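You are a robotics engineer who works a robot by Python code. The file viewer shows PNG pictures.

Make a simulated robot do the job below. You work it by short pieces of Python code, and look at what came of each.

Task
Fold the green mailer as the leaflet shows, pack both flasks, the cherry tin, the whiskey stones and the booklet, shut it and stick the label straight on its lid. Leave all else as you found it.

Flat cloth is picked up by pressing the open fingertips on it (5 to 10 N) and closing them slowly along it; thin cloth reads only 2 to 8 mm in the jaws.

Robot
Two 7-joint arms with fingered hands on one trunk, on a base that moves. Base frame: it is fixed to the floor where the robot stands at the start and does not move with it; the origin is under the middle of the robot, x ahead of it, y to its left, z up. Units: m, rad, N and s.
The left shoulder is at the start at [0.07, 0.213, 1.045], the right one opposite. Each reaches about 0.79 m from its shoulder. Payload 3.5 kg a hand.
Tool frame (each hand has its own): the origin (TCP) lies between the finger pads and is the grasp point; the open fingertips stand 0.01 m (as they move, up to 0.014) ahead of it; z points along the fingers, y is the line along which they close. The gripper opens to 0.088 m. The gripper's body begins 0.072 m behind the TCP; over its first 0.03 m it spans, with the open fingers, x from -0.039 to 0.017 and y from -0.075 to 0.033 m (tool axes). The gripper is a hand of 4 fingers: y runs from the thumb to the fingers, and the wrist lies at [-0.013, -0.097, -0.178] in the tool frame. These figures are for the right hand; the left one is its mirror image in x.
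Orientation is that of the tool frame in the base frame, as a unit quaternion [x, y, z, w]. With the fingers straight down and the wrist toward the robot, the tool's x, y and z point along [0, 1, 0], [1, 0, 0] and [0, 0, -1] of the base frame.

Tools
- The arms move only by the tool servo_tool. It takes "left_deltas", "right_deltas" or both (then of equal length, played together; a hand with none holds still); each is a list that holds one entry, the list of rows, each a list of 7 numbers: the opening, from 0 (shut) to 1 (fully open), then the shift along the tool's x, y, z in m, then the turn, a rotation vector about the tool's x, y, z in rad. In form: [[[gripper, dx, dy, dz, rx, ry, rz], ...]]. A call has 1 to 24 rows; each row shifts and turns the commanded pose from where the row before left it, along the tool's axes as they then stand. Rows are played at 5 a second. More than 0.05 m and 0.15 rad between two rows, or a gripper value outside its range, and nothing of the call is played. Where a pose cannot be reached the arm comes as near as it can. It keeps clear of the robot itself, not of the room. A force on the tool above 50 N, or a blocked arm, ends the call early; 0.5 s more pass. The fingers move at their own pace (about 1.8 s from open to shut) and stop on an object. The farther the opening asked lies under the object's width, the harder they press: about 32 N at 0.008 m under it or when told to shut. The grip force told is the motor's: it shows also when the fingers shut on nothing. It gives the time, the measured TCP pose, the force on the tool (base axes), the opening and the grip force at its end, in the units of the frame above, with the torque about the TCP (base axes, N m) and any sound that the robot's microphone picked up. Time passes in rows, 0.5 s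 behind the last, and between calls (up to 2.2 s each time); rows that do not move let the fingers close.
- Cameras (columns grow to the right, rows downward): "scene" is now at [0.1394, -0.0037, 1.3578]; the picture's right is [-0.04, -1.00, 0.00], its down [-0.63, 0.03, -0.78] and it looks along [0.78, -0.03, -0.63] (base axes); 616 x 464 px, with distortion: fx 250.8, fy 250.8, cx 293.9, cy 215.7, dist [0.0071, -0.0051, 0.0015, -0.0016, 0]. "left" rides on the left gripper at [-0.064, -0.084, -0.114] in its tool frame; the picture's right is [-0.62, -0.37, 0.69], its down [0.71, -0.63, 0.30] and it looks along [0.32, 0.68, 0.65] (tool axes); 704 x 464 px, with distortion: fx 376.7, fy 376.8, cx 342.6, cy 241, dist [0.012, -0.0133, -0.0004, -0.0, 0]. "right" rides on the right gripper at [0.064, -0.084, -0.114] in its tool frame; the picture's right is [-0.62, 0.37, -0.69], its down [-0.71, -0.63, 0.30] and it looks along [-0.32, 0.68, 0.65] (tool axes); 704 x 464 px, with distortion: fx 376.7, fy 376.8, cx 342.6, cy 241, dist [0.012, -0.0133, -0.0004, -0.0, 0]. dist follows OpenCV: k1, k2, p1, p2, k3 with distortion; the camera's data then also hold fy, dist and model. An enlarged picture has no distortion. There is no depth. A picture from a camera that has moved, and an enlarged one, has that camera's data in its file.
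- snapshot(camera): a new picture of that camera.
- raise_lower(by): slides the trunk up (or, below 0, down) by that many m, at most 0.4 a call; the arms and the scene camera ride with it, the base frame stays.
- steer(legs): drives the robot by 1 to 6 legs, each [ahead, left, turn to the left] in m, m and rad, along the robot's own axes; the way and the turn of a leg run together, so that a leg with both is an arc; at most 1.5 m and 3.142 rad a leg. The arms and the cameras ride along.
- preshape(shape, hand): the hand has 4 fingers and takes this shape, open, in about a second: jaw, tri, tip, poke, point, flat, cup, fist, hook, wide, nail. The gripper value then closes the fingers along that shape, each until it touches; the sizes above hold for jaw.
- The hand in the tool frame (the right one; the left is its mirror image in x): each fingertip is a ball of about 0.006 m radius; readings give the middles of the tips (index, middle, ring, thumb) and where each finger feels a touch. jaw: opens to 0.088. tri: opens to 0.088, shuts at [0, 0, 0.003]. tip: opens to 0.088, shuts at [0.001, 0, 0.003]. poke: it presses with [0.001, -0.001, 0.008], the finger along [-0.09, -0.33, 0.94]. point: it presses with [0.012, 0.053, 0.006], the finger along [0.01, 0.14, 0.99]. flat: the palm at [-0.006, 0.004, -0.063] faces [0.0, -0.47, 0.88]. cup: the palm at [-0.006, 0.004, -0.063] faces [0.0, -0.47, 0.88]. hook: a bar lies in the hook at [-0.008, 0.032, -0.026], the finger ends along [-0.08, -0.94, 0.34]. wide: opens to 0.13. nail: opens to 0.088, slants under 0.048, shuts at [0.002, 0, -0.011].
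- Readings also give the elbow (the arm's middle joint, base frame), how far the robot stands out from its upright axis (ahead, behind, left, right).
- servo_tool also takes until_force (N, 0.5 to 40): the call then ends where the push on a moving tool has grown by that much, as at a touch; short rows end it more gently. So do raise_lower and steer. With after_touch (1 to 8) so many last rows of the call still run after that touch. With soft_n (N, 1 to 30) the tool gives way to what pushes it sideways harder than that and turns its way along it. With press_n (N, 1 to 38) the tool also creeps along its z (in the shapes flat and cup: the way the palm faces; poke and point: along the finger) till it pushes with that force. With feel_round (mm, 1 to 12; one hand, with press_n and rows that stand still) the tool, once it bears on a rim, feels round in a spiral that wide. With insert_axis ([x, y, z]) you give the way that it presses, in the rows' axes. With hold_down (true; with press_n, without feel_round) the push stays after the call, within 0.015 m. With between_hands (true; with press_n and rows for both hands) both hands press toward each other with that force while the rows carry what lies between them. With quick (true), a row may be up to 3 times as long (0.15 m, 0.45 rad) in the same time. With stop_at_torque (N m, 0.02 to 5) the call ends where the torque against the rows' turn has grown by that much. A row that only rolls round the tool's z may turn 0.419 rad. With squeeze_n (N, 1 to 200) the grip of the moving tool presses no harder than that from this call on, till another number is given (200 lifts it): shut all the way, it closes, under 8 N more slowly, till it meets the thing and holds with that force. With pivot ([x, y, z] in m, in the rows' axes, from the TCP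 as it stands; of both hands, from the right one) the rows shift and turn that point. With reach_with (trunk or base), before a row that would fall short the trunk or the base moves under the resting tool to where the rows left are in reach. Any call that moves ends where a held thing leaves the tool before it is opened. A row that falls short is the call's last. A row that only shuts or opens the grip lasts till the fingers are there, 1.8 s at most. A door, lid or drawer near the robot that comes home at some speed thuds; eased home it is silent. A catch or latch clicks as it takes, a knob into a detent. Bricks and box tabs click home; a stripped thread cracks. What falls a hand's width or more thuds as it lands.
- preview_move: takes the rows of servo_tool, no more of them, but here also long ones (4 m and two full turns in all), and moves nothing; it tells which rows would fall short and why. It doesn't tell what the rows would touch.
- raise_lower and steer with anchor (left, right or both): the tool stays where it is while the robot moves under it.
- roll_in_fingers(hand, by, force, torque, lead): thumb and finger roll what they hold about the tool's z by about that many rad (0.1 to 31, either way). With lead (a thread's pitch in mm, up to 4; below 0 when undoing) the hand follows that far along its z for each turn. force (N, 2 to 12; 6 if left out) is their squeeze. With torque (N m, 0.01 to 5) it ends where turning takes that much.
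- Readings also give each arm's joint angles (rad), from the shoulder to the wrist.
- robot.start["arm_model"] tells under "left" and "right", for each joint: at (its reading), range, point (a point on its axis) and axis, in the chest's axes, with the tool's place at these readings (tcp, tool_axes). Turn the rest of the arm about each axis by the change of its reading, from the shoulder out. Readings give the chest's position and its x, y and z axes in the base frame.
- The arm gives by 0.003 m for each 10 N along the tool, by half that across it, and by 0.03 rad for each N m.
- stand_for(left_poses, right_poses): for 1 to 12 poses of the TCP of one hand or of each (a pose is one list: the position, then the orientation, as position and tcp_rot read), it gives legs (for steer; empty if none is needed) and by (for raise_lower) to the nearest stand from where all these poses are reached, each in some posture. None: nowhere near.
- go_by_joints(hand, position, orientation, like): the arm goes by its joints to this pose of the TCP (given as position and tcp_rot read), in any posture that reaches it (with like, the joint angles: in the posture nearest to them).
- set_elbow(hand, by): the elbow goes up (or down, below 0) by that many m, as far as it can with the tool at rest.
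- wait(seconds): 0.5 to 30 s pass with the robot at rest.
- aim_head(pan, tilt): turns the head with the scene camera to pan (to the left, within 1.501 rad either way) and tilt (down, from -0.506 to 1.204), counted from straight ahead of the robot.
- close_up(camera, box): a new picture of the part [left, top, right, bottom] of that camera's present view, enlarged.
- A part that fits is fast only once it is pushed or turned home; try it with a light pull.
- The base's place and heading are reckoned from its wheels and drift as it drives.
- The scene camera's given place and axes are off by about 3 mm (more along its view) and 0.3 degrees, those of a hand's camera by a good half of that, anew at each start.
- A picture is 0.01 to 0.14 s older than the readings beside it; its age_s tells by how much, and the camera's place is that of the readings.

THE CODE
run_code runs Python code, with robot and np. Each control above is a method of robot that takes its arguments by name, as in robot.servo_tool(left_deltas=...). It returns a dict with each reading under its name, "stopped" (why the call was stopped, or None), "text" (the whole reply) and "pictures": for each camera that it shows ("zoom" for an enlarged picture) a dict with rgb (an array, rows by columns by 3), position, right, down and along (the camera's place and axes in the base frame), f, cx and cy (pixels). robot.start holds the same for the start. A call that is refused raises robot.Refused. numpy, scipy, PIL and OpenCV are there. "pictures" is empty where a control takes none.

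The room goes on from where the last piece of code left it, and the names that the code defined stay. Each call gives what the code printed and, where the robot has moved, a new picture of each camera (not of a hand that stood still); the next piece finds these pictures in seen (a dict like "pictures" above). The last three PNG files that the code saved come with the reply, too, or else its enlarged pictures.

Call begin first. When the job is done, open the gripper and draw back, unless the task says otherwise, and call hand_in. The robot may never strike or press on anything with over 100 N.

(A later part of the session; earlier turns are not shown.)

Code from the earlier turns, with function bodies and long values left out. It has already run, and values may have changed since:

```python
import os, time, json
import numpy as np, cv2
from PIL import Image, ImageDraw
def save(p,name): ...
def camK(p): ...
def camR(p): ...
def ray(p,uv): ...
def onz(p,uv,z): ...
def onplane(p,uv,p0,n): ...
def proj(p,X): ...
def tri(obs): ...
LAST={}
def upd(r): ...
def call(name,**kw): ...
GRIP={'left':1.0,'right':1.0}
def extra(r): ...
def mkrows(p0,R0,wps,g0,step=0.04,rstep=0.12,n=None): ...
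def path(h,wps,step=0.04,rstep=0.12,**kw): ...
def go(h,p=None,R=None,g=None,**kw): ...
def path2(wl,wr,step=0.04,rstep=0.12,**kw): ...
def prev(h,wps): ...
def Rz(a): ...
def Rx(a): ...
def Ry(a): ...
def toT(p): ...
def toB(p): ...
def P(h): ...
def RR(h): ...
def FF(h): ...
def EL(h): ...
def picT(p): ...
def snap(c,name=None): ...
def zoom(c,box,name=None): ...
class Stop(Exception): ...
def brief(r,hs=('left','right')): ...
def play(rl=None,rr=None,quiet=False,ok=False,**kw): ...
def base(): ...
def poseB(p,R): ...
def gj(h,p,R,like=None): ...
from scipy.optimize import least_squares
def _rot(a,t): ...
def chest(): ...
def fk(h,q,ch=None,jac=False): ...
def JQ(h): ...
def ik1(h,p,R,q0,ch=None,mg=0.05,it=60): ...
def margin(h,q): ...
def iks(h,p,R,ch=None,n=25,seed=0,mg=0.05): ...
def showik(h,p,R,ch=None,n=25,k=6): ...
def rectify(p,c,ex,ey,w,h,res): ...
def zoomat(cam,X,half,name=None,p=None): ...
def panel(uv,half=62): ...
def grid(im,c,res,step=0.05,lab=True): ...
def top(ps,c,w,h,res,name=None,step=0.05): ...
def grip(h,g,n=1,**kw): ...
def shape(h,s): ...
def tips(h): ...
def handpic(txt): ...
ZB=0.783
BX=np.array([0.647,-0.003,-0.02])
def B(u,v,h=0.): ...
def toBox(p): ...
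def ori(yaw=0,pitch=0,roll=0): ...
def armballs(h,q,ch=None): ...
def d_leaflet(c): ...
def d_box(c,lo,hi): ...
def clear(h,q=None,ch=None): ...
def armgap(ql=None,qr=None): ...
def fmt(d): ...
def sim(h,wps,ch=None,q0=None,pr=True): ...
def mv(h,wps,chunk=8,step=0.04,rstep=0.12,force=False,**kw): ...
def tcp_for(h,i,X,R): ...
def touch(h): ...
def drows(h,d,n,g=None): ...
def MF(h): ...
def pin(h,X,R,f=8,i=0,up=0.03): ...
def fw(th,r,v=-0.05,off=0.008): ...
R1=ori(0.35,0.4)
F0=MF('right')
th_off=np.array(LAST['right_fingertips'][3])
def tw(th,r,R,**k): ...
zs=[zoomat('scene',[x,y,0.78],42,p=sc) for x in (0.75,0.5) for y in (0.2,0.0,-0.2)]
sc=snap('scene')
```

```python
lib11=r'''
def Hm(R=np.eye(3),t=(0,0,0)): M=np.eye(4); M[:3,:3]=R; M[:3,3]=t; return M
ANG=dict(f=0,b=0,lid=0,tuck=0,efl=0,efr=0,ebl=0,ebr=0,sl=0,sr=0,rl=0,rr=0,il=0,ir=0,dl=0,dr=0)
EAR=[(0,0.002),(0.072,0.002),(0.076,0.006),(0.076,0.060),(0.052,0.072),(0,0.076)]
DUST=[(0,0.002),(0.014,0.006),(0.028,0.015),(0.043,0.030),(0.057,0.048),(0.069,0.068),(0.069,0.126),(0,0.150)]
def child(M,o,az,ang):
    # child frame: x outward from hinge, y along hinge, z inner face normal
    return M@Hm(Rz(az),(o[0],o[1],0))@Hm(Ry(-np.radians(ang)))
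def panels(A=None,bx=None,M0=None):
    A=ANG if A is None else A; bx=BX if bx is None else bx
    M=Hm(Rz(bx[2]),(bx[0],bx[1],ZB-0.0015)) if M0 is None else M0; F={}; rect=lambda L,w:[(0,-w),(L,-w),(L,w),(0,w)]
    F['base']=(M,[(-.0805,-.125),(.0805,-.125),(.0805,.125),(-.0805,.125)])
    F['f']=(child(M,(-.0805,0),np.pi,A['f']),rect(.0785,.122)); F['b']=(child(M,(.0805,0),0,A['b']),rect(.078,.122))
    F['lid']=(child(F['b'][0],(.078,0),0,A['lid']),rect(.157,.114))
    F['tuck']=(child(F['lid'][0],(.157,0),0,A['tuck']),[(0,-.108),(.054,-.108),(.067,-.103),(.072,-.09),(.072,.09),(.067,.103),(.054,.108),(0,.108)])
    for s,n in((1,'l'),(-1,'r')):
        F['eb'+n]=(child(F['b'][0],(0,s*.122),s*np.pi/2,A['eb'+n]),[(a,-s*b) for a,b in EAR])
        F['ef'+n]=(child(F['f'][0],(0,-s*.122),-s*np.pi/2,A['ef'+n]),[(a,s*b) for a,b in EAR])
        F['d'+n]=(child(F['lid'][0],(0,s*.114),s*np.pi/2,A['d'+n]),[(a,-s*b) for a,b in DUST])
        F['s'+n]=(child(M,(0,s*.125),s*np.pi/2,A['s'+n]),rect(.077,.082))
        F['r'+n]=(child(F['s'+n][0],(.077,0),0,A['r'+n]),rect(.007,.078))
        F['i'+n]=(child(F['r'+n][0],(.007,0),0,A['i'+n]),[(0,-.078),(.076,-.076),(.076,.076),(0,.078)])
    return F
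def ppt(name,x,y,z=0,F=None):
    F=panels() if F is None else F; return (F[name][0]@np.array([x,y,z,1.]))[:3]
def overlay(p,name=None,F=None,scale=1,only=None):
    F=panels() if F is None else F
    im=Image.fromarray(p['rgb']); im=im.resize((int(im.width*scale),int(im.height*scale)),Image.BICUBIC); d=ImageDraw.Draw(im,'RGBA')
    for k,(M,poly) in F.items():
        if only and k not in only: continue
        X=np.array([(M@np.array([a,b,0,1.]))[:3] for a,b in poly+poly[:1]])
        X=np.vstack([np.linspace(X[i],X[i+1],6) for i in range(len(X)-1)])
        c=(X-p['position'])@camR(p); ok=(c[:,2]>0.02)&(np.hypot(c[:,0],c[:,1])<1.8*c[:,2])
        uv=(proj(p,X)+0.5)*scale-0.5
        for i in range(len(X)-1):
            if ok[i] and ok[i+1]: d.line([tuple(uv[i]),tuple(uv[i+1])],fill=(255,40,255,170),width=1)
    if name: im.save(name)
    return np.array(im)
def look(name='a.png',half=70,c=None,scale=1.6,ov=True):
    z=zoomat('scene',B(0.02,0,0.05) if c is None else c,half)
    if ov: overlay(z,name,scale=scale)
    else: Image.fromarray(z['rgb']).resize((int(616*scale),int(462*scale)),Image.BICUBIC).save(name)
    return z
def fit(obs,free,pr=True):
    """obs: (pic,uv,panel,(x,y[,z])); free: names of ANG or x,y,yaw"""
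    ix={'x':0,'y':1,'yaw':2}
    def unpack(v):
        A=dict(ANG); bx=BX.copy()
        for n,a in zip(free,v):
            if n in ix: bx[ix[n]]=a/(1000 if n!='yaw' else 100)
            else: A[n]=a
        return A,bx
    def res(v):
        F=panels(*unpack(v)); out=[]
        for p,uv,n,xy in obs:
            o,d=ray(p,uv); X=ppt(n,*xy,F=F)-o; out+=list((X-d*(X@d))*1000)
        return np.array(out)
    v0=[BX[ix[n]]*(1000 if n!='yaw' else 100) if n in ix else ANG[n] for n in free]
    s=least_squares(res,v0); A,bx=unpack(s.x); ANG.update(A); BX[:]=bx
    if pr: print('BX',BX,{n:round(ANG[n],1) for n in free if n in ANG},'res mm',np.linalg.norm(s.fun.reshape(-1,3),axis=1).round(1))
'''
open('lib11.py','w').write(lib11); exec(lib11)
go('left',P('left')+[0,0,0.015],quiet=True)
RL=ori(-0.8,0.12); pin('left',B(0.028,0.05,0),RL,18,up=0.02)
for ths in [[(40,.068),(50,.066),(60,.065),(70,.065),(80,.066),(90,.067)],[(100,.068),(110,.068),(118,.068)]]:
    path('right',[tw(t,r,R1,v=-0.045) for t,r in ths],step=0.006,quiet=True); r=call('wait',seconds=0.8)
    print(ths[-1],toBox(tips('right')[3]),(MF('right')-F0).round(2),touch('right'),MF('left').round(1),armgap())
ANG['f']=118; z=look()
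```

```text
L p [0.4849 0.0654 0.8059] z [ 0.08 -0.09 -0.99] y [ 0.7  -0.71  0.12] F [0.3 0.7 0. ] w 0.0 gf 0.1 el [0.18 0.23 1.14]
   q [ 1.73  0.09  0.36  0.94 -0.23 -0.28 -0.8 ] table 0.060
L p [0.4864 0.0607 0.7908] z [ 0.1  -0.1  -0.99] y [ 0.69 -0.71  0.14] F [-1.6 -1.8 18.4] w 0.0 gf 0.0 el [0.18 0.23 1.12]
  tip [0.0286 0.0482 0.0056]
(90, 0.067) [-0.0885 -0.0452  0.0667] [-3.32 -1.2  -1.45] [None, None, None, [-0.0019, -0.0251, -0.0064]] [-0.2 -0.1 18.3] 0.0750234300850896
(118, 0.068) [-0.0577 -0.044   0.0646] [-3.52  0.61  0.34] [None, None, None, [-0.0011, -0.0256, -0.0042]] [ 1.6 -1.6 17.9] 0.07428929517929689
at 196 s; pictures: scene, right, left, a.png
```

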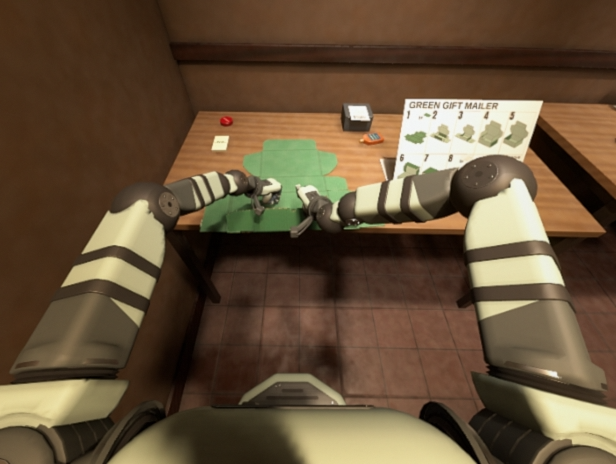

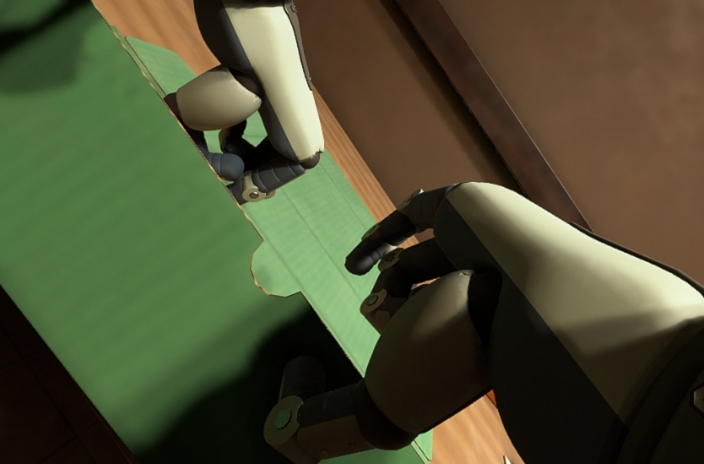

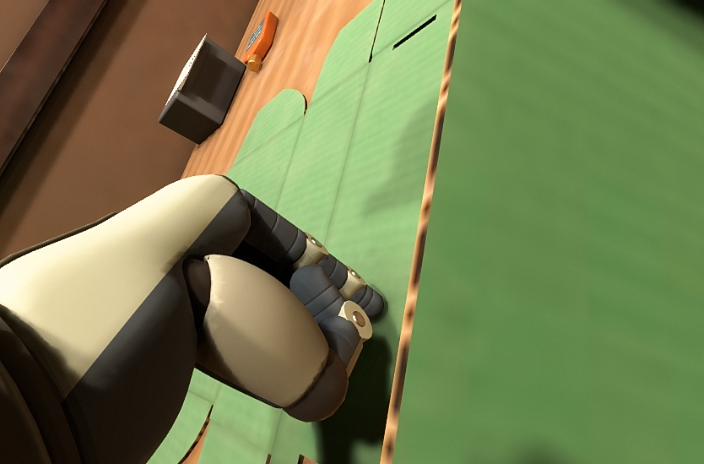

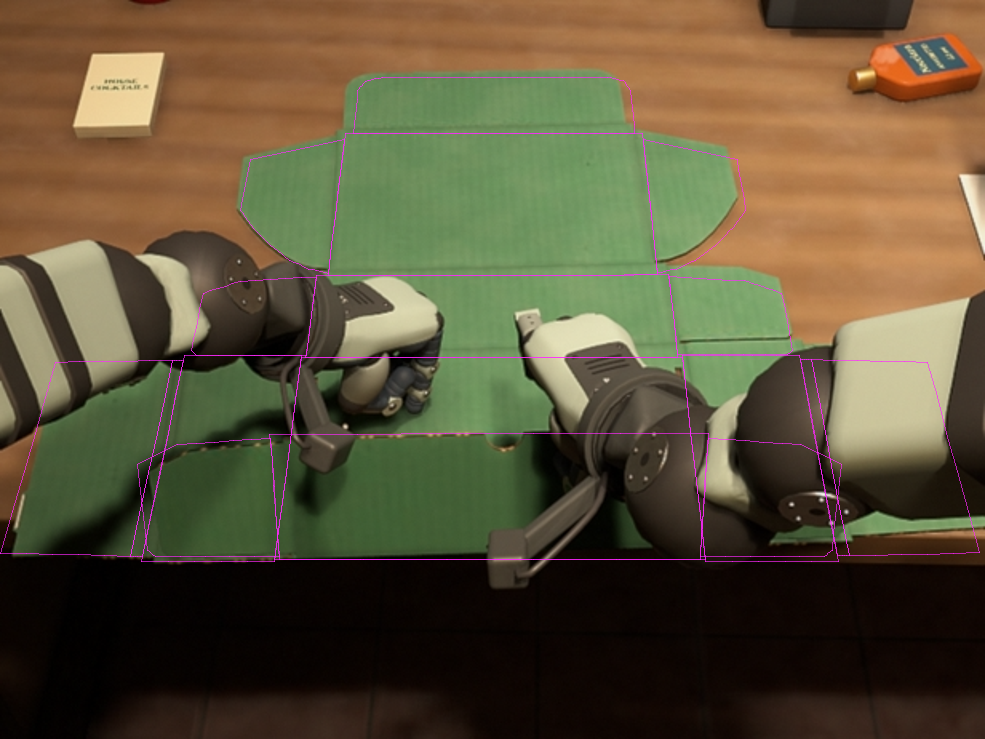

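```python
def s(u,v,k=1.6): return ((u+0.5)/k-0.5,(v+0.5)/k-0.5)
fit([(z,s(337,130),'lid',(.157,.114)),(z,s(634,125),'lid',(.157,-.114)),(z,s(667,264),'b',(.078,-.122)),(z,s(11,555),'il',(.076,.076)),(z,s(283,438),'f',(.0785,-.122)),(z,s(505,447),'f',(.067,0))],['x','y','yaw','f'])
for ths in [[(116,.068),(121,.068)],[(110,.068),(100,.068)],[(92,.068)],[(80,.068)]]:
    path('right',[tw(t,r,R1,v=-0.045) for t,r in ths],step=0.005,quiet=True); r=call('wait',seconds=0.8)
    print(ths[-1],toBox(tips('right')[3]),(MF('right')-F0).round(2),touch('right'),MF('left').round(1),armgap())
ANG['f']=90; z=look()
```

```text
BX [0.4637 0.0066 0.0359] {'f': np.float64(111.3)} res mm [0.9 0.7 0.6 2.  1.2 1.6]
(121, 0.068) [-0.0523 -0.0448  0.0587] [-4.13  0.54  1.11] [None, None, None, [-0.0031, -0.0246, -0.0041]] [ 3.2 -1.6 17. ] 0.073502482063076
(100, 0.068) [-0.0762 -0.0468  0.0667] [-1.08 -0.47  0.39] [None, None, None, [-0.0023, -0.0247, -0.0038]] [ 3.4 -2.4 17.6] 0.08881936240919663
(92, 0.068) [-0.0869 -0.0458  0.0673] [-0.61 -0.19  0.14] [None, None, None, [-0.0027, -0.0261, -0.0041]] [ 3.4 -2.1 17.9] 0.0845607713809835
(80, 0.068) [-0.1009 -0.0453  0.0636] [-0.19 -0.21  0.26] None [ 4.1 -2.8 16.5] 0.0826530746756409
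at 205 s; pictures: scene, right, a.png
```

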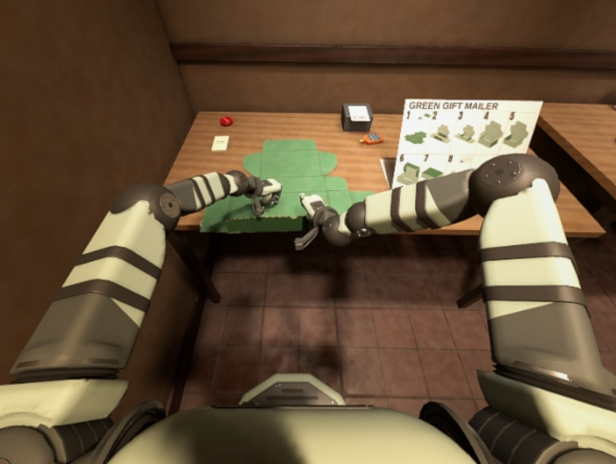

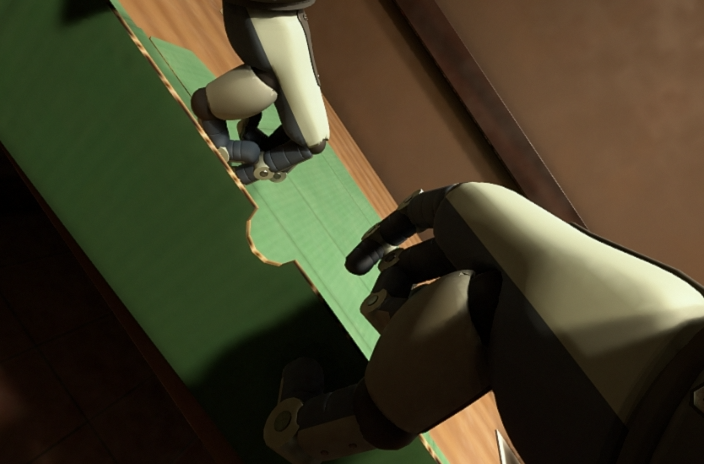

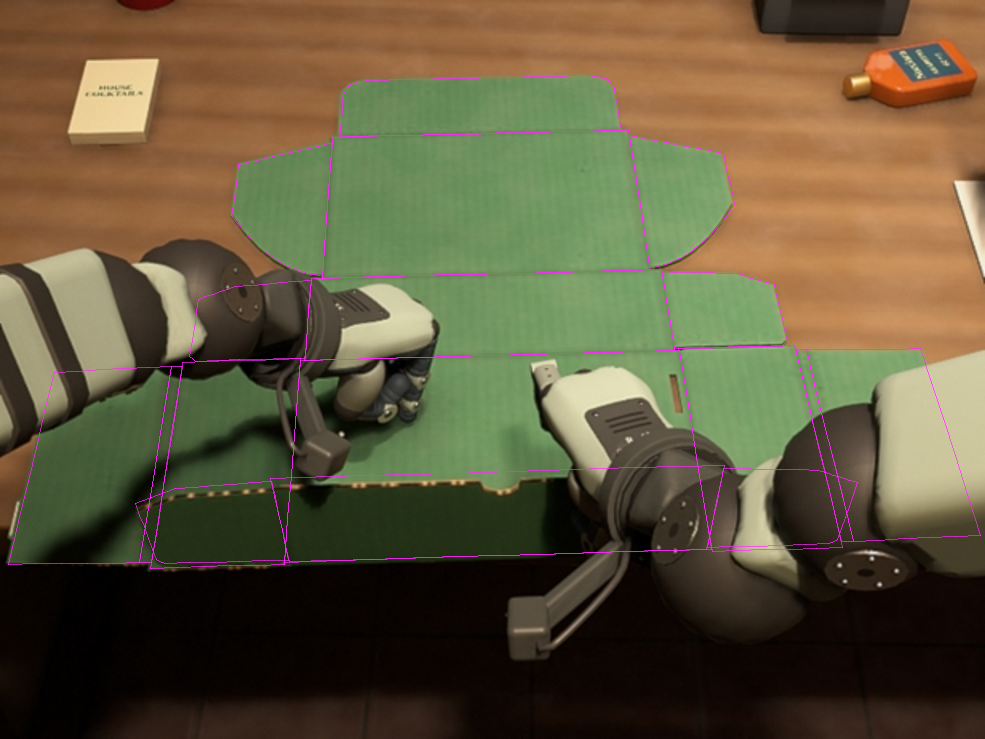

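```python
for ths in [[(95,.068),(110,.068),(120,.068),(127,.068)],[(115,.068),(100,.068),(90,.068),(80,.068)]]:
    path('right',[tw(t,r,R1,v=-0.045) for t,r in ths],step=0.005,quiet=True); r=call('wait',seconds=0.8)
    print(ths[-1],toBox(tips('right')[3]),(MF('right')-F0).round(2),touch('right'),MF('left').round(1),armgap())
go('right',P('right')+[0,0,0.05])
z=look()
```

```text
(127, 0.068) [-0.048  -0.0447  0.0589] [-3.11 -0.25  1.41] [None, None, None, [-0.0029, -0.0252, -0.0039]] [-1.2  0.9 18.3] 0.0694179644758807
(80, 0.068) [-0.1007 -0.0477  0.0647] [-0.25  0.22 -0.09] None [-2.3  1.3 19. ] 0.08735143048917682
R p [ 0.3927 -0.0339  0.8979] z [ 0.37  0.13 -0.92] y [0.87 0.3  0.39] F [-0.5 -0.1  0.4] w 0.0436 gf 0.1 el [ 0.15 -0.29  1.23]
at 214 s; pictures: scene, right, a.png
```

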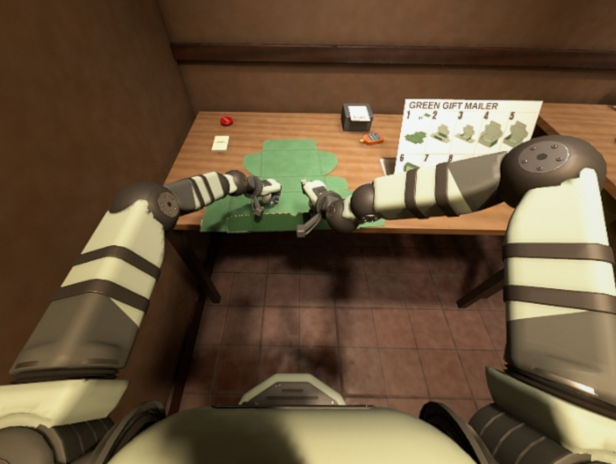

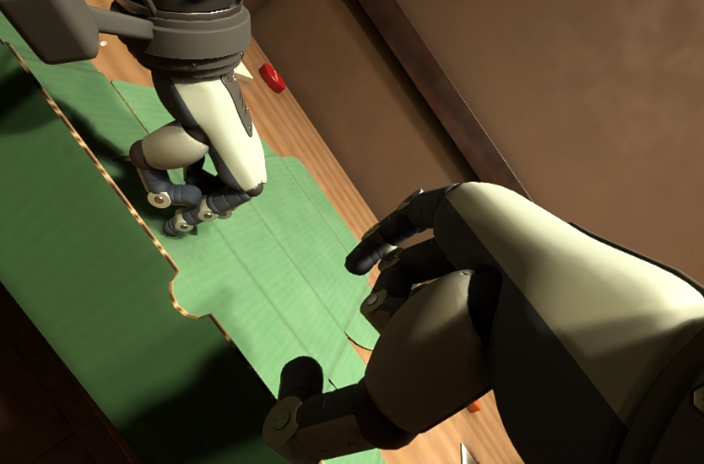

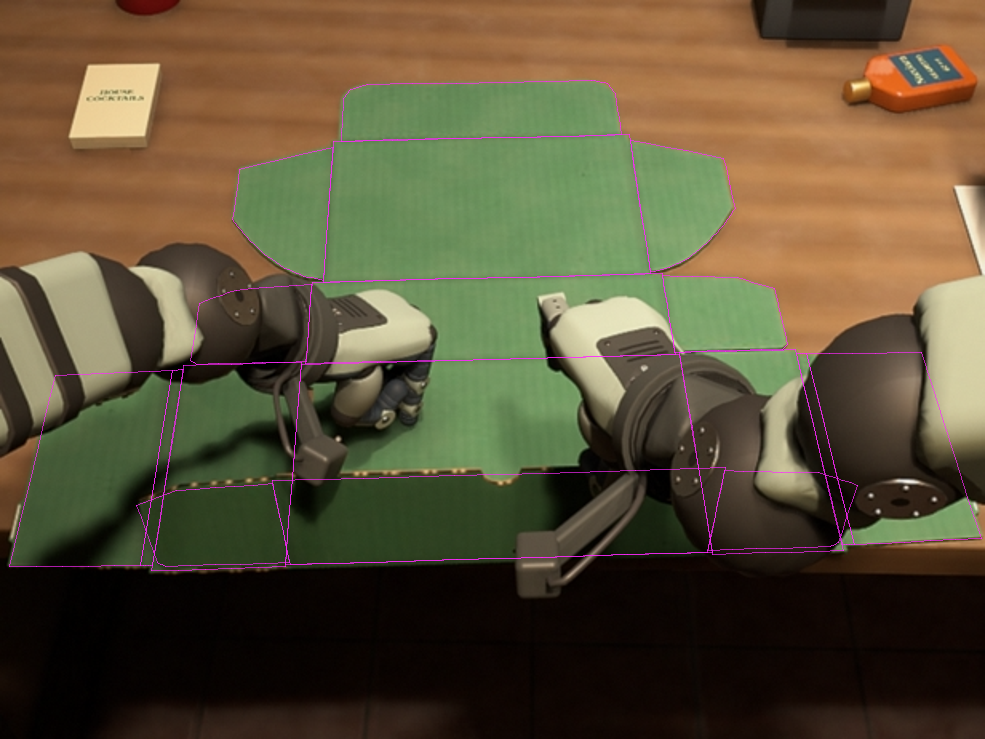

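```python
ANG['f']=92
go('left',P('left')+[0,0,0.03],quiet=True); mv('left',[([0.47,0.14,0.92],ori(-0.8,0.1),None)])
mv('right',[([0.40,-0.12,0.92],ori(0.1,0.1),None)])
def CH(x,y,a,z): return np.array([x+0.002,y,z]),Rz(a)
def rotb(X,th):  # rotate point about back crease (base lifted by th)
    c=B(0.0805,0,-0.0015); return c+Rz(BX[2])@Ry(np.radians(th))@Rz(-BX[2])@(np.array(X)-c)
for ch in [CH(-0.07,0,-0.3,1.12),CH(-0.05,0,-0.3,1.12),CH(-0.07,0,-0.3,1.18)]:
    print(ch[0])
    ql,_,_=sim('left',[(B(0.13,0.06,0.12),ori(-1.4,0.0),None),(B(0.13,0.06,0.008),ori(-1.4,0.0),None)],ch=ch)
    sim('right',[(B(-0.079,-0.05,0.06),ori(0,0.15),None),(rotb(B(-0.079,-0.05,0.06),50),ori(0,-0.5),None)],ch=ch)
    sim('left',[(B(0.24,0.18,0.03),ori(-1.4,0.4,-0.3),None)],ch=ch,q0=ql)
```

```text
L p [0.4694 0.1401 0.9185] z [ 0.07 -0.07 -1.  ] y [ 0.72 -0.69  0.1 ] F [ 0.7 -0.7  0. ] w 0.0 gf 0.0 el [0.15 0.28 1.24]
   q [ 2.09  0.26  0.26  1.23 -0.24 -0.39 -0.79] 
R p [ 0.3999 -0.1197  0.9177] z [ 0.1   0.02 -1.  ] y [0.99 0.13 0.1 ] F [-0.5 -0.2  0.7] w 0.0436 gf 0.1 el [ 0.12 -0.31  1.26]
   q [ 2.17  0.4   0.77  1.77  0.64  0.26 -0.4 ] 
[-0.068  0.     1.12 ]
left sim err 0.000 mg 0.71 table 0.041 q [ 1.72  0.45  0.2   0.92 -0.5  -0.67 -1.15] el [0.35 0.22 1.13]
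right sim err 0.058 mg 0.02  q [ 2.12 -0.38  0.61  0.99  0.55 -0.94 -0.16] el [ 0.2  -0.17  1.24]
left sim err 0.109 mg 0.35 table 0.046 q [ 1.28  0.76  1.21  0.45 -0.   -1.34 -1.57] el [0.32 0.3  1.05]
[-0.048  0.     1.12 ]
left sim err 0.000 mg 0.71 table 0.041 q [ 1.81  0.45  0.14  1.09 -0.49 -0.58 -1.19] el [0.37 0.23 1.16]
right sim err 0.042 mg 0.02  q [ 2.14 -0.38  0.68  1.02  0.62 -0.88 -0.2 ] el [ 0.22 -0.17  1.25]
left sim err 0.090 mg 0.27 table 0.046 q [ 1.3   0.79  1.2   0.5  -0.   -1.32 -1.59] el [0.34 0.3  1.05]
[-0.068  0.     1.18 ]
left sim err 0.000 mg 0.66 table 0.041 q [ 1.49  0.43  0.29  0.7  -0.52 -0.69 -1.16] el [0.35 0.21 1.13]
right sim err 0.064 mg 0.02  q [ 1.99 -0.38  0.63  0.97  0.61 -0.81 -0.22] el [ 0.21 -0.18  1.27]
left sim err 0.127 mg 0.08 table 0.046 q [ 1.13  0.59  1.29  0.12 -0.   -1.45 -1.65] el [0.32 0.25 1.06]
at 218 s; pictures: scene, right, left
```

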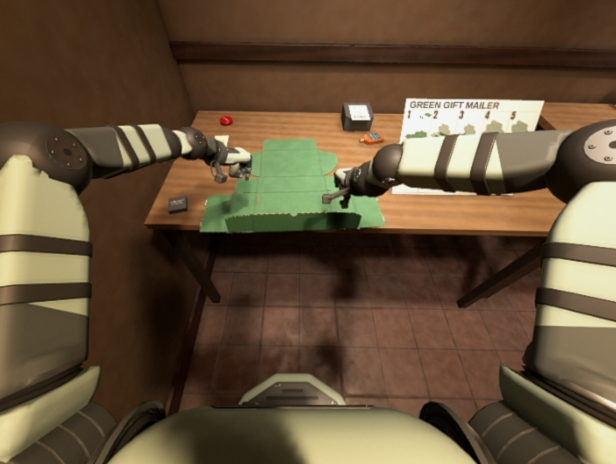

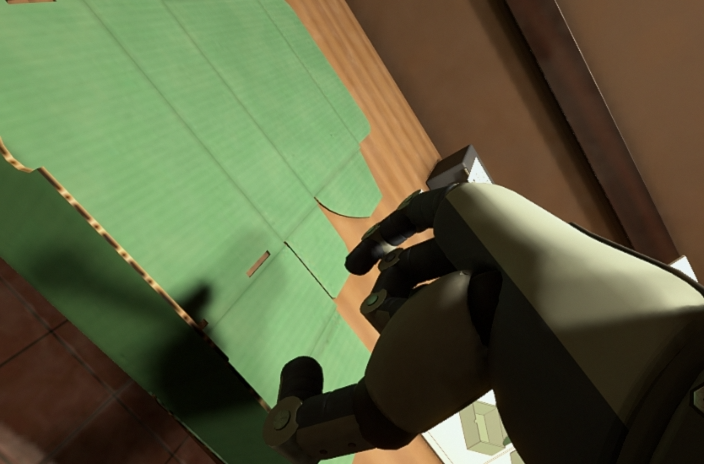

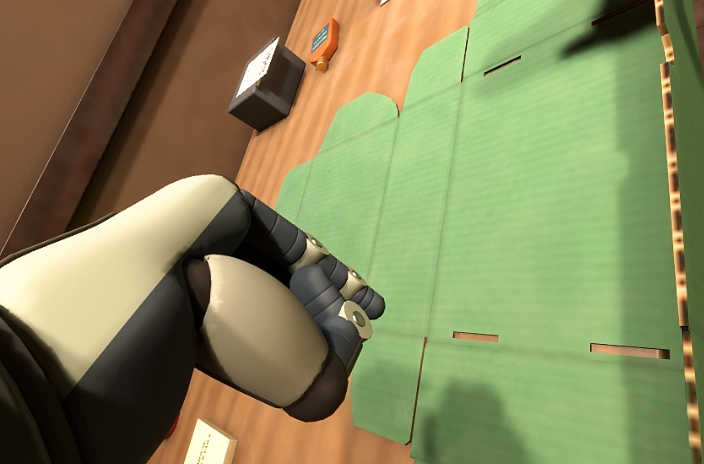

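```python
def search(WL,WR,xs,ys,As,zs,k=6):
    out=[]
    for x in xs:
      for y in ys:
        for a in As:
          for z in zs:
            ch=CH(x,y,a,z); sc_=9; qs=[]
            for h,W in(('left',WL),('right',WR)):
                q=np.array([2.0,0.4,0.5,1.5,0.1,0,-0.5])
                for p,R in W:
                    q,e=ik1(h,np.array(p),R,q,ch,0.02,it=40); c=clear(h,q,ch)
                    sc_=min(sc_,margin(h,q)-20*max(e-5e-4,0),q[3]-0.35,c['wall']*8,c['leaf']*8)
                qs.append(q.round(2))
            out.append((sc_,x,y,a,z,qs))
    out.sort(key=lambda o:-o[0])
    for o in out[:k]: print('%.2f'%o[0],o[1:5],*o[5])
    return out
WL=[(B(0.13,0.06,0.008),ori(-1.4,0.0)),(B(0.24,0.18,0.03),ori(-1.3,0.4,0.4))]
WR=[(B(-0.079,-0.06,0.06),ori(0.2,0.1)),(rotb(B(-0.079,-0.06,0.06),50),ori(0.2,-0.45))]
t=time.time(); o=search(WL,WR,[-0.09,-0.06,-0.03,0,0.03],[0,-0.04],[0,-0.15,-0.3],[1.06,1.12,1.18]); print(time.time()-t)
```

```text
0.23 (0, 0, -0.15, 1.12) [ 1.39  0.63  0.62  0.59 -0.79 -0.68 -1.5 ] [ 2.27 -0.13  0.75  1.43  0.64 -0.61 -0.29]
0.22 (0.03, 0, -0.15, 1.18) [ 1.26  0.62  0.58  0.58 -0.88 -0.58 -1.52] [ 2.13 -0.06  0.85  1.57  0.74 -0.37 -0.28]
0.17 (0, -0.04, -0.15, 1.06) [ 1.58  0.75  0.59  0.72 -0.73 -0.78 -1.53] [ 2.36 -0.23  0.79  1.29  0.69 -0.8  -0.27]
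0.16 (0, 0, -0.15, 1.06) [ 1.67  0.7   0.47  0.86 -0.71 -0.63 -1.53] [ 2.39 -0.14  0.74  1.39  0.63 -0.77 -0.29]
0.15 (0.03, 0, -0.3, 1.18) [ 1.36  0.85  0.44  0.84 -0.93 -0.46 -1.6 ] [ 2.1  -0.25  0.88  1.39  0.73 -0.46 -0.36]
0.15 (0.03, 0, -0.3, 1.06) [ 2.    0.99  0.19  1.29 -0.64 -0.51 -1.74] [ 2.41 -0.25  0.83  1.37  0.61 -0.79 -0.28]
1.1839334964752197
at 218 s; pictures: none, as the robot has not moved
```

```python
lib12=r'''
def drive(x,y,a,**kw):
    b=base(); d=Rz(-b[2])@np.array([x-b[0],y-b[1],0]); legs=[]
    if np.hypot(d[0],d[1])>0.004: legs.append([float(d[0]),float(d[1]),0.])
    if abs(a-b[2])>0.01: legs.append([0.,0.,float(a-b[2])])
    r=call('steer',legs=legs,**kw); print('base',base(),r['stopped'],[e for e in extra(r) if not e.startswith('stops so')])
    if r['stopped'] or 'leant' in r['text']: raise Stop('drive')
def trunk(z,**kw):
    r=call('raise_lower',by=float(z-chest()[0][2]),**kw); print('chest',chest()[0],r['stopped'])
    if r['stopped'] or 'leant' in r['text']: raise Stop('trunk')
def head(X=None):
    X=B(0.03,0,0.05) if X is None else np.array(X); b=base(); c=np.array([b[0],b[1],0])+Rz(b[2])@np.array([0.1,0,0]); c[2]=chest()[0][2]+0.31
    d=X-c; call('aim_head',pan=float(np.arctan2(d[1],d[0])-b[2]),tilt=float(min(1.2,np.arctan2(-d[2],np.hypot(d[0],d[1])))))
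def s(u,v,k=1.6): return ((u+0.5)/k-0.5,(v+0.5)/k-0.5)
'''
open('lib12.py','w').write(lib12); exec(lib12)
drive(0,0,-0.15); head()
shape('right','jaw'); grip('right',0.45,quiet=True)
mv('left',[(B(0.13,0.16,0.13),ori(-1.3,0.0),None)])
mv('right',[(B(-0.079,-0.10,0.14),ori(0.2,0.0),None)])
z=look(half=85)
```

```text
base [ 0.0003 -0.0035 -0.148 ] None []
L p [0.5897 0.173  0.9089] z [-0. -0. -1.] y [ 0.3  -0.95 -0.  ] F [-0.2  0.1  0.5] w 0.0 gf 0.1 el [0.34 0.3  1.26]
   q [ 2.26  0.47 -0.03  1.46 -0.47 -0.64 -1.2 ] 
R p [ 0.3874 -0.0976  0.9218] z [ 0.  0. -1.] y [0.97 0.23 0.  ] F [ 0.5 -0.3  0.7] w 0.0386 gf 0.1 el [ 0.25 -0.31  1.32]
   q [2.36 0.25 0.94 2.38 0.81 0.37 0.05]
at 229 s; pictures: scene, right, left, a.png
```

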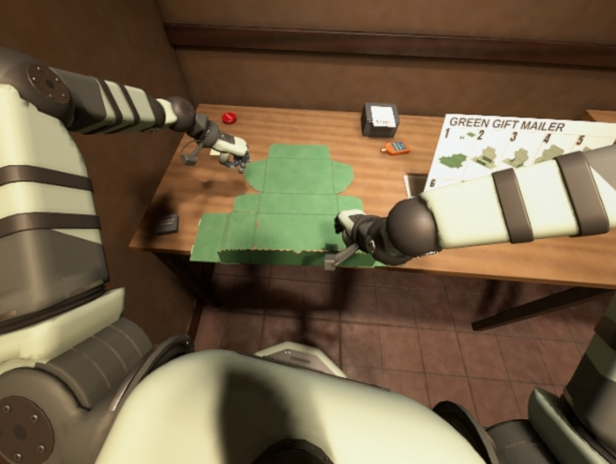

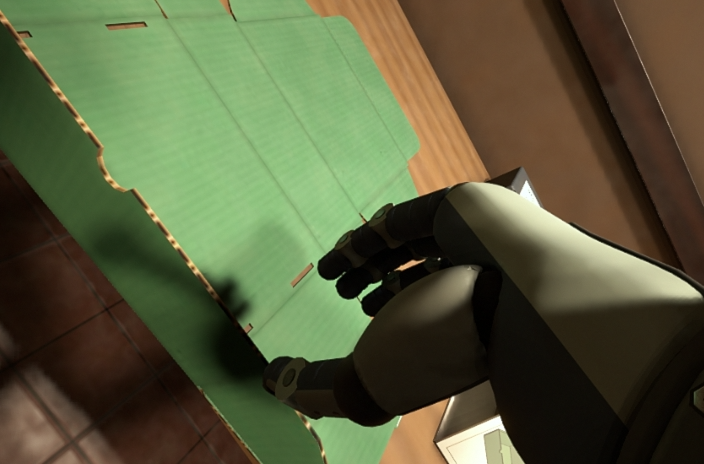

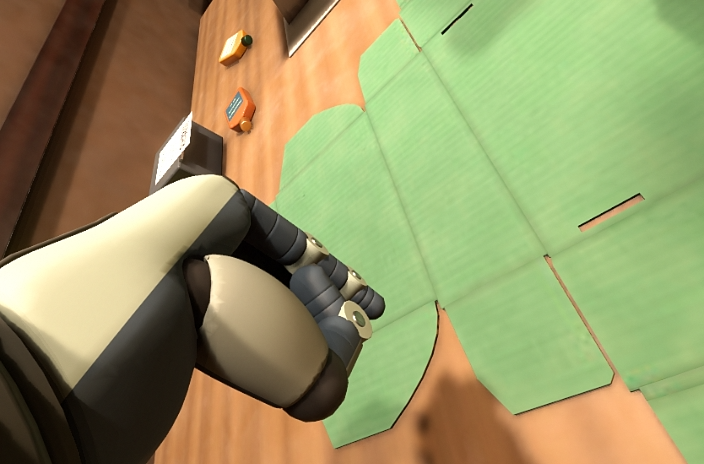

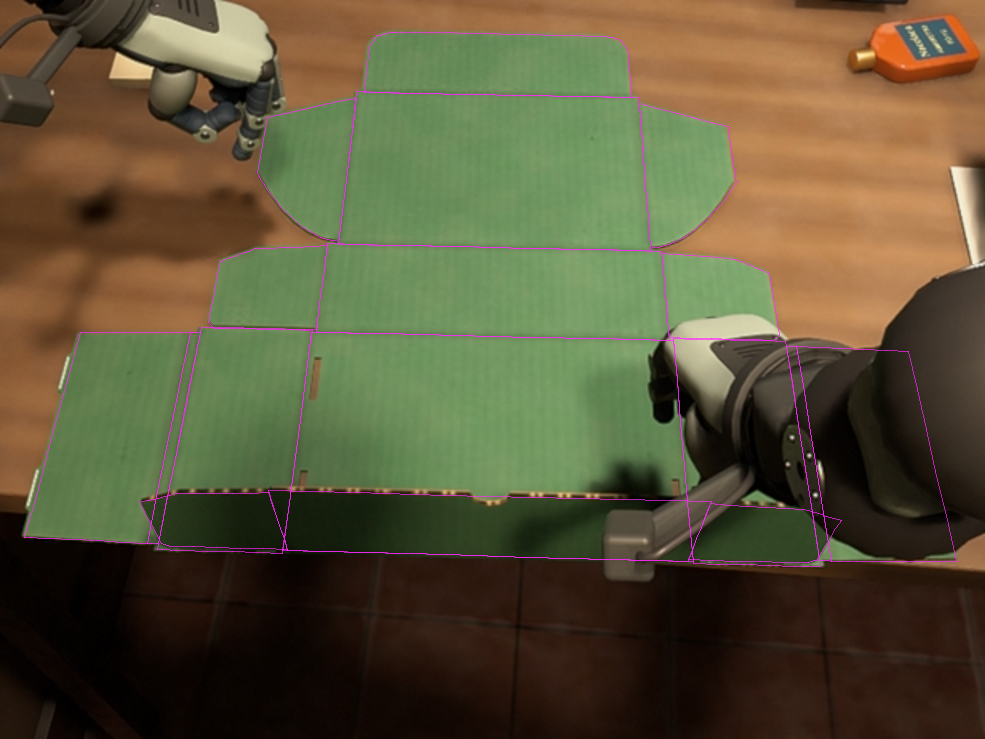

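```python
RL=ori(-1.4,0.05); pin('left',B(0.125,0.055,0),RL,20,up=0.04)
Rg0=ori(0.08,0.1); G0=B(-0.078,-0.055,0.06)
mv('right',[(G0+[0,0,0.05],Rg0,None),(G0,Rg0,None)])
grip('right',0.0,squeeze_n=10); print(touch('right'),toBox(tips('right')))
for th in (10,20):
    go('right',rotb(G0,th),ori(0.08,0.1-np.radians(th)*0.7),step=0.008,quiet=True)
r=call('wait',seconds=0.8); print(MF('right'),MF('left'),armgap())
z=look(half=85,ov=False)
```

```text
L p [0.5889 0.065  0.8264] z [ 0.02 -0.05 -1.  ] y [ 0.2  -0.98  0.05] F [-0.8 -0.7  0.1] w 0.0 gf 0.0 el [0.38 0.24 1.2 ]
   q [ 1.98  0.31  0.14  1.36 -0.5  -0.46 -1.21] table 0.080
L p [0.5867 0.0677 0.7923] z [ 0.02 -0.06 -1.  ] y [ 0.2  -0.98  0.07] F [-1.6 -3.  19.6] w 0.0 gf 0.1 el [0.39 0.25 1.17]
  tip [0.1227 0.0584 0.0068]
R p [ 0.3892 -0.0527  0.8428] z [ 0.1   0.01 -1.  ] y [0.99 0.13 0.1 ] F [-0.2  0.2  0.5] w 0.0386 gf 0.1 el [ 0.3  -0.19  1.26]
   q [ 2.15 -0.18  0.87  2.26  0.95  0.65  0.5 ] 
R p [ 0.389  -0.0527  0.8428] z [ 0.1   0.01 -1.  ] y [0.99 0.13 0.1 ] F [-0.8  0.3  0.5] w 0.0 gf 10.1 el [ 0.3  -0.19  1.26]
[[0.005, 0.0, 0.002], [-0.0091, -0.0019, 0.0027], [-0.0235, -0.0018, 0.0009], [-0.0002, -0.0042, 0.0035]] [[-0.0728 -0.0505  0.0571]
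 [-0.0725 -0.0644  0.0565]
 [-0.0724 -0.0805  0.0592]
 [-0.0841 -0.0565  0.0565]]
[-1.2178 -0.5573 -1.78  ] [-5.281   5.4108 24.43  ] 0.1550670243726973
at 241 s; pictures: scene, right, left, a.png
```

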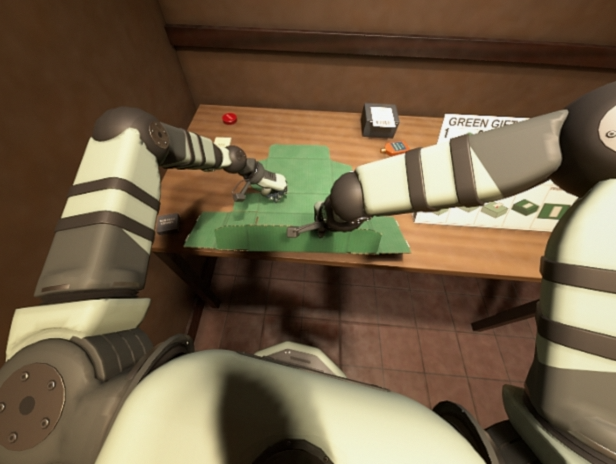

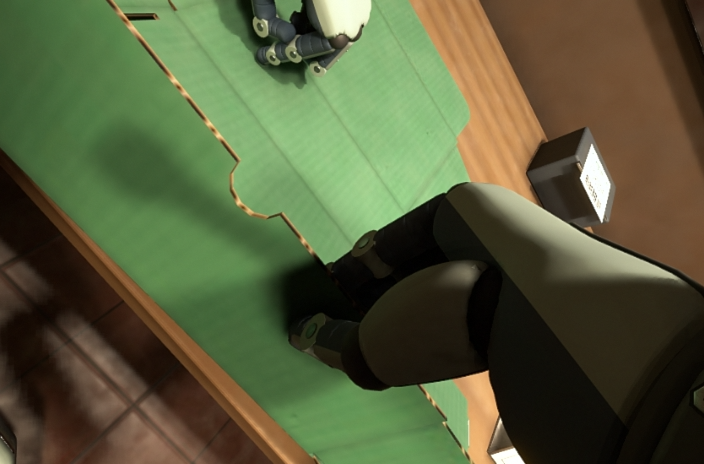

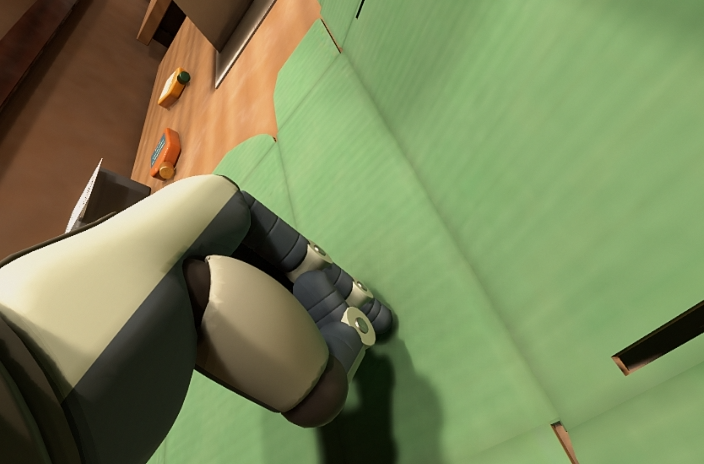

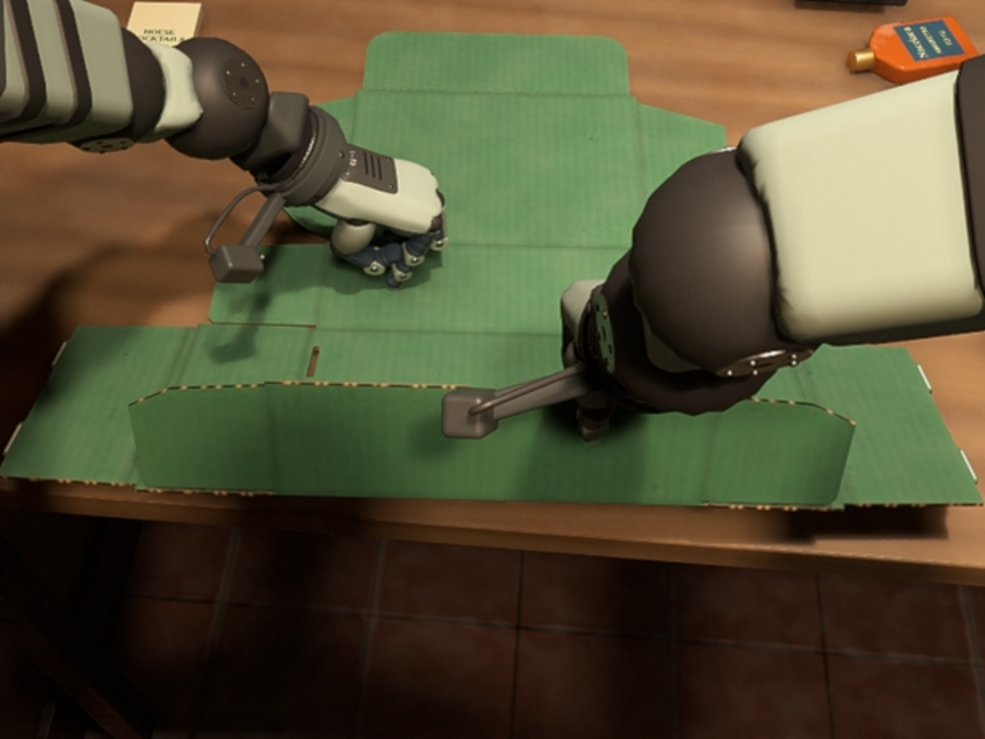

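```python
print(LAST['left_fingertips'],toBox(tips('left')[0]),P('left'))
grip('left',GRIP['left'],n=4,press_n=15,hold_down=True); print(LAST['left_fingertips'],toBox(tips('left')[0]))
lib13=r'''
def d_panel(c,M,poly):
    l=np.linalg.inv(M)@np.r_[c,1.]; d=-cv2.pointPolygonTest((np.array(poly)*1000).astype(np.float32),(float(l[0]*1000),float(l[1]*1000)),True)/1000
    return np.hypot(max(d,0),l[2])
def arm_vs_box(h,q=None,F=None,ch=None,k=3):
    F=panels() if F is None else F; bs=armballs(h,JQ(h) if q is None else q,ch)
    out=sorted((min((d_panel(c,*F[n])-r,i) for i,(c,r) in enumerate(bs)),n) for n in F)
    return ' '.join('%s:%.3f(b%d)'%(n,d,i) for (d,i),n in out[:k])
'''
open('lib13.py','w').write(lib13); exec(lib13)
def tilted(th):
    c=B(0.0805,0,-0.0015); M0=Hm(Rz(BX[2]),c)@Hm(Ry(np.radians(th)))@Hm(t=(-0.0805,0,0)); A=dict(ANG); A['b']=th; return panels(A,M0=M0)
for th in (30,40,45,50,55,60): print(th,arm_vs_box('left',F=tilted(th)))
```

```text
[[-0.0035, -0.008, -0.0006], [0.0069, -0.0029, -0.0392], [0.0209, -0.0059, -0.0456], [-0.0046, -0.0041, -0.0341]] [0.1198 0.0723 0.0058] [0.5859 0.0759 0.7887]
L p [0.5869 0.0744 0.7931] z [ 0.02 -0.06 -1.  ] y [ 0.2  -0.98  0.06] F [-4.3  8.4 21.9] w 0.0 gf 0.0 el [0.39 0.25 1.17]
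[[-0.0009, 0.0048, 0.004], [0.0069, -0.0029, -0.0392], [0.0209, -0.0059, -0.0456], [-0.0047, -0.0027, -0.0346]] [0.1255 0.0582 0.0064]
30 b:0.044(b15) efl:0.046(b16) lid:0.047(b15)
40 efl:0.030(b16) f:0.033(b16) b:0.044(b15)
45 efl:0.024(b16) f:0.028(b16) sl:0.042(b16)
50 efl:0.019(b16) f:0.024(b16) sl:0.032(b16)
55 efl:0.015(b16) f:0.020(b16) sl:0.021(b16)
60 efl:0.010(b11) sl:0.010(b16) base:0.015(b16)
at 242 s; pictures: scene, left
```

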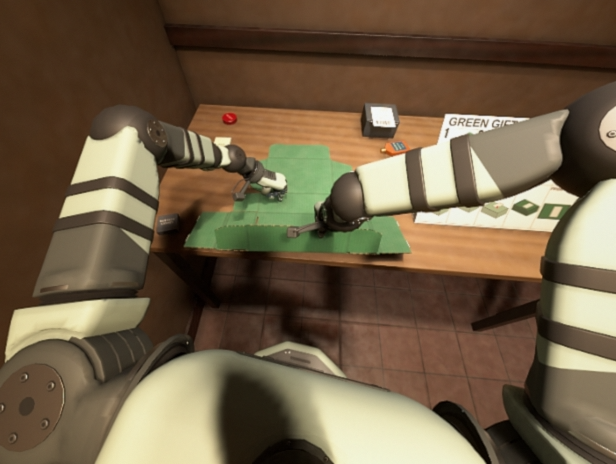

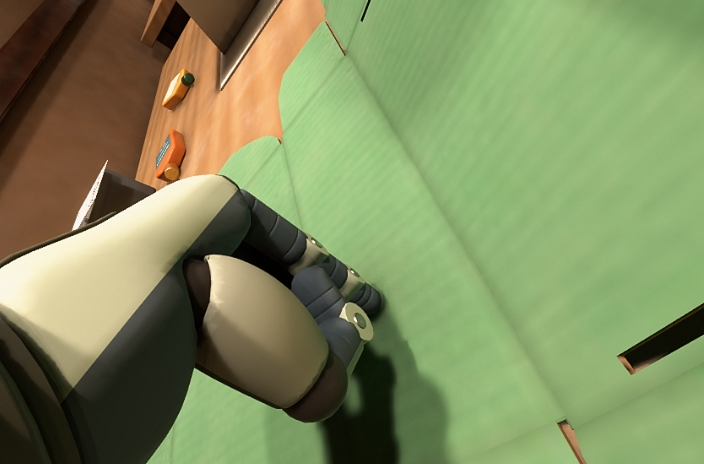

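```python
for th in (30,40,48,55):
    go('right',rotb(G0,th),ori(0.08,0.1-np.radians(th)*0.7),step=0.008,quiet=True)
    r=call('wait',seconds=0.5); print(th,MF('right').round(1),MF('left').round(1),round(armgap(),3),toBox(tips('left')[0]),JQ('right').round(2))
z=zoomat('scene',B(0.05,0,0.08),95); overlay(z,'a.png',F=tilted(55),scale=1.6);
```

```text
30 [-2.  -0.6 -1. ] [ 0.4  3.  16.1] 0.142 [0.1285 0.0513 0.0058] [ 2.26  0.02  0.96  1.87  0.82 -0.12 -0.01]
40 [-2.5  1.9 -0.3] [ 3.1 -4.9 13. ] 0.13 [0.1234 0.0593 0.0059] [ 2.24 -0.02  0.93  1.64  0.83 -0.38 -0.15]
48 [-2.1 -0.6 -0.2] [ 0.7 -2.4 15.5] 0.126 [0.1212 0.0693 0.0069] [ 2.21 -0.11  0.87  1.4   0.84 -0.59 -0.26]
55 [-2.   1.1 -0.3] [-0.2 -0.9 16.6] 0.12 [0.1204 0.0695 0.0077] [ 2.16 -0.22  0.77  1.15  0.85 -0.82 -0.36]
at 249 s; pictures: scene, right, left, a.png
```

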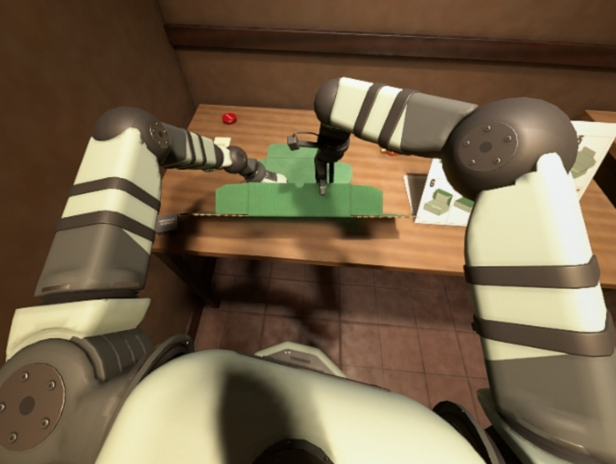

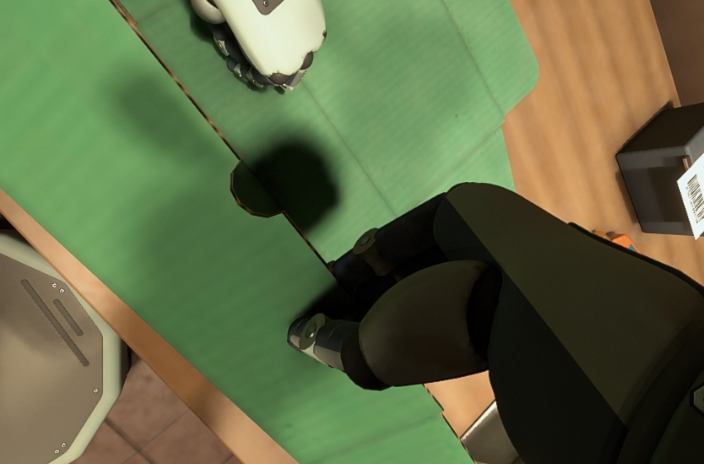

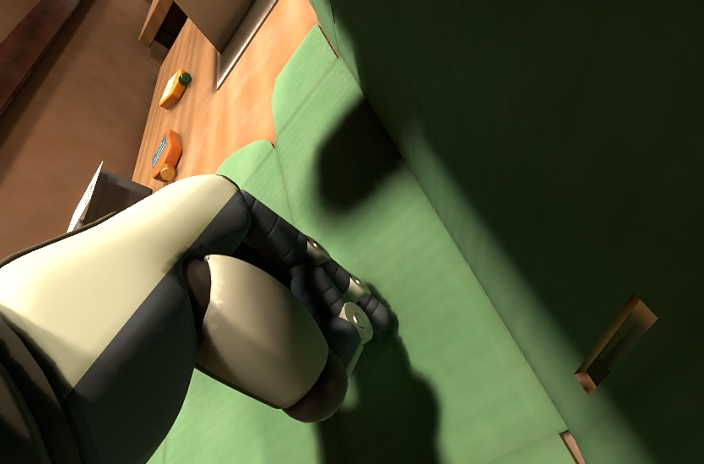

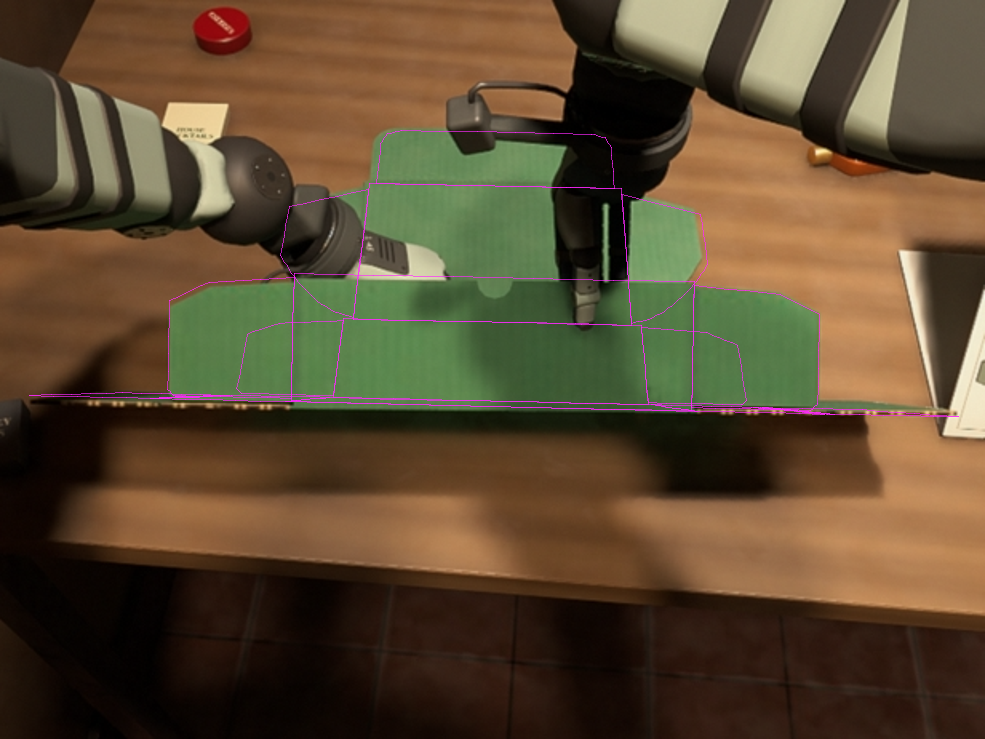

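```python
path('right',[(rotb(G0,th),ori(0.08,0.1-np.radians(th)*0.7),None) for th in (48,40,33,27)],step=0.008,quiet=True)
r=call('wait',seconds=0.5); print(MF('right').round(1))
go('left',P('left')+[0,0,0.03],quiet=True,step=0.01)
mv('left',[(B(0.15,0.10,0.10),None,None),(B(0.17,0.22,0.16),ori(-1.2,0.1,0.2),None)])
path('right',[(rotb(G0,th),ori(0.08,0.1-np.radians(th)*0.7),None) for th in (20,12,6,0.5)],step=0.008)
ANG['b']=20; z=look(half=95)
```

```text
[-1.   1.9  0.5]
L p [0.6243 0.2319 0.9415] z [ 0.22 -0.01 -0.98] y [ 0.37 -0.92  0.09] F [-0.5 -0.2 -0.4] w 0.0 gf 0.1 el [0.32 0.33 1.27]
   q [ 2.35  0.55 -0.15  1.45 -0.55 -0.52 -1.29] 
R p [ 0.387  -0.0505  0.8456] z [ 0.09  0.02 -1.  ] y [0.99 0.12 0.09] F [-0.7  0.2  0. ] w 0.0 gf 10.5 el [ 0.3  -0.19  1.26]
at 261 s; pictures: scene, right, left, a.png
```

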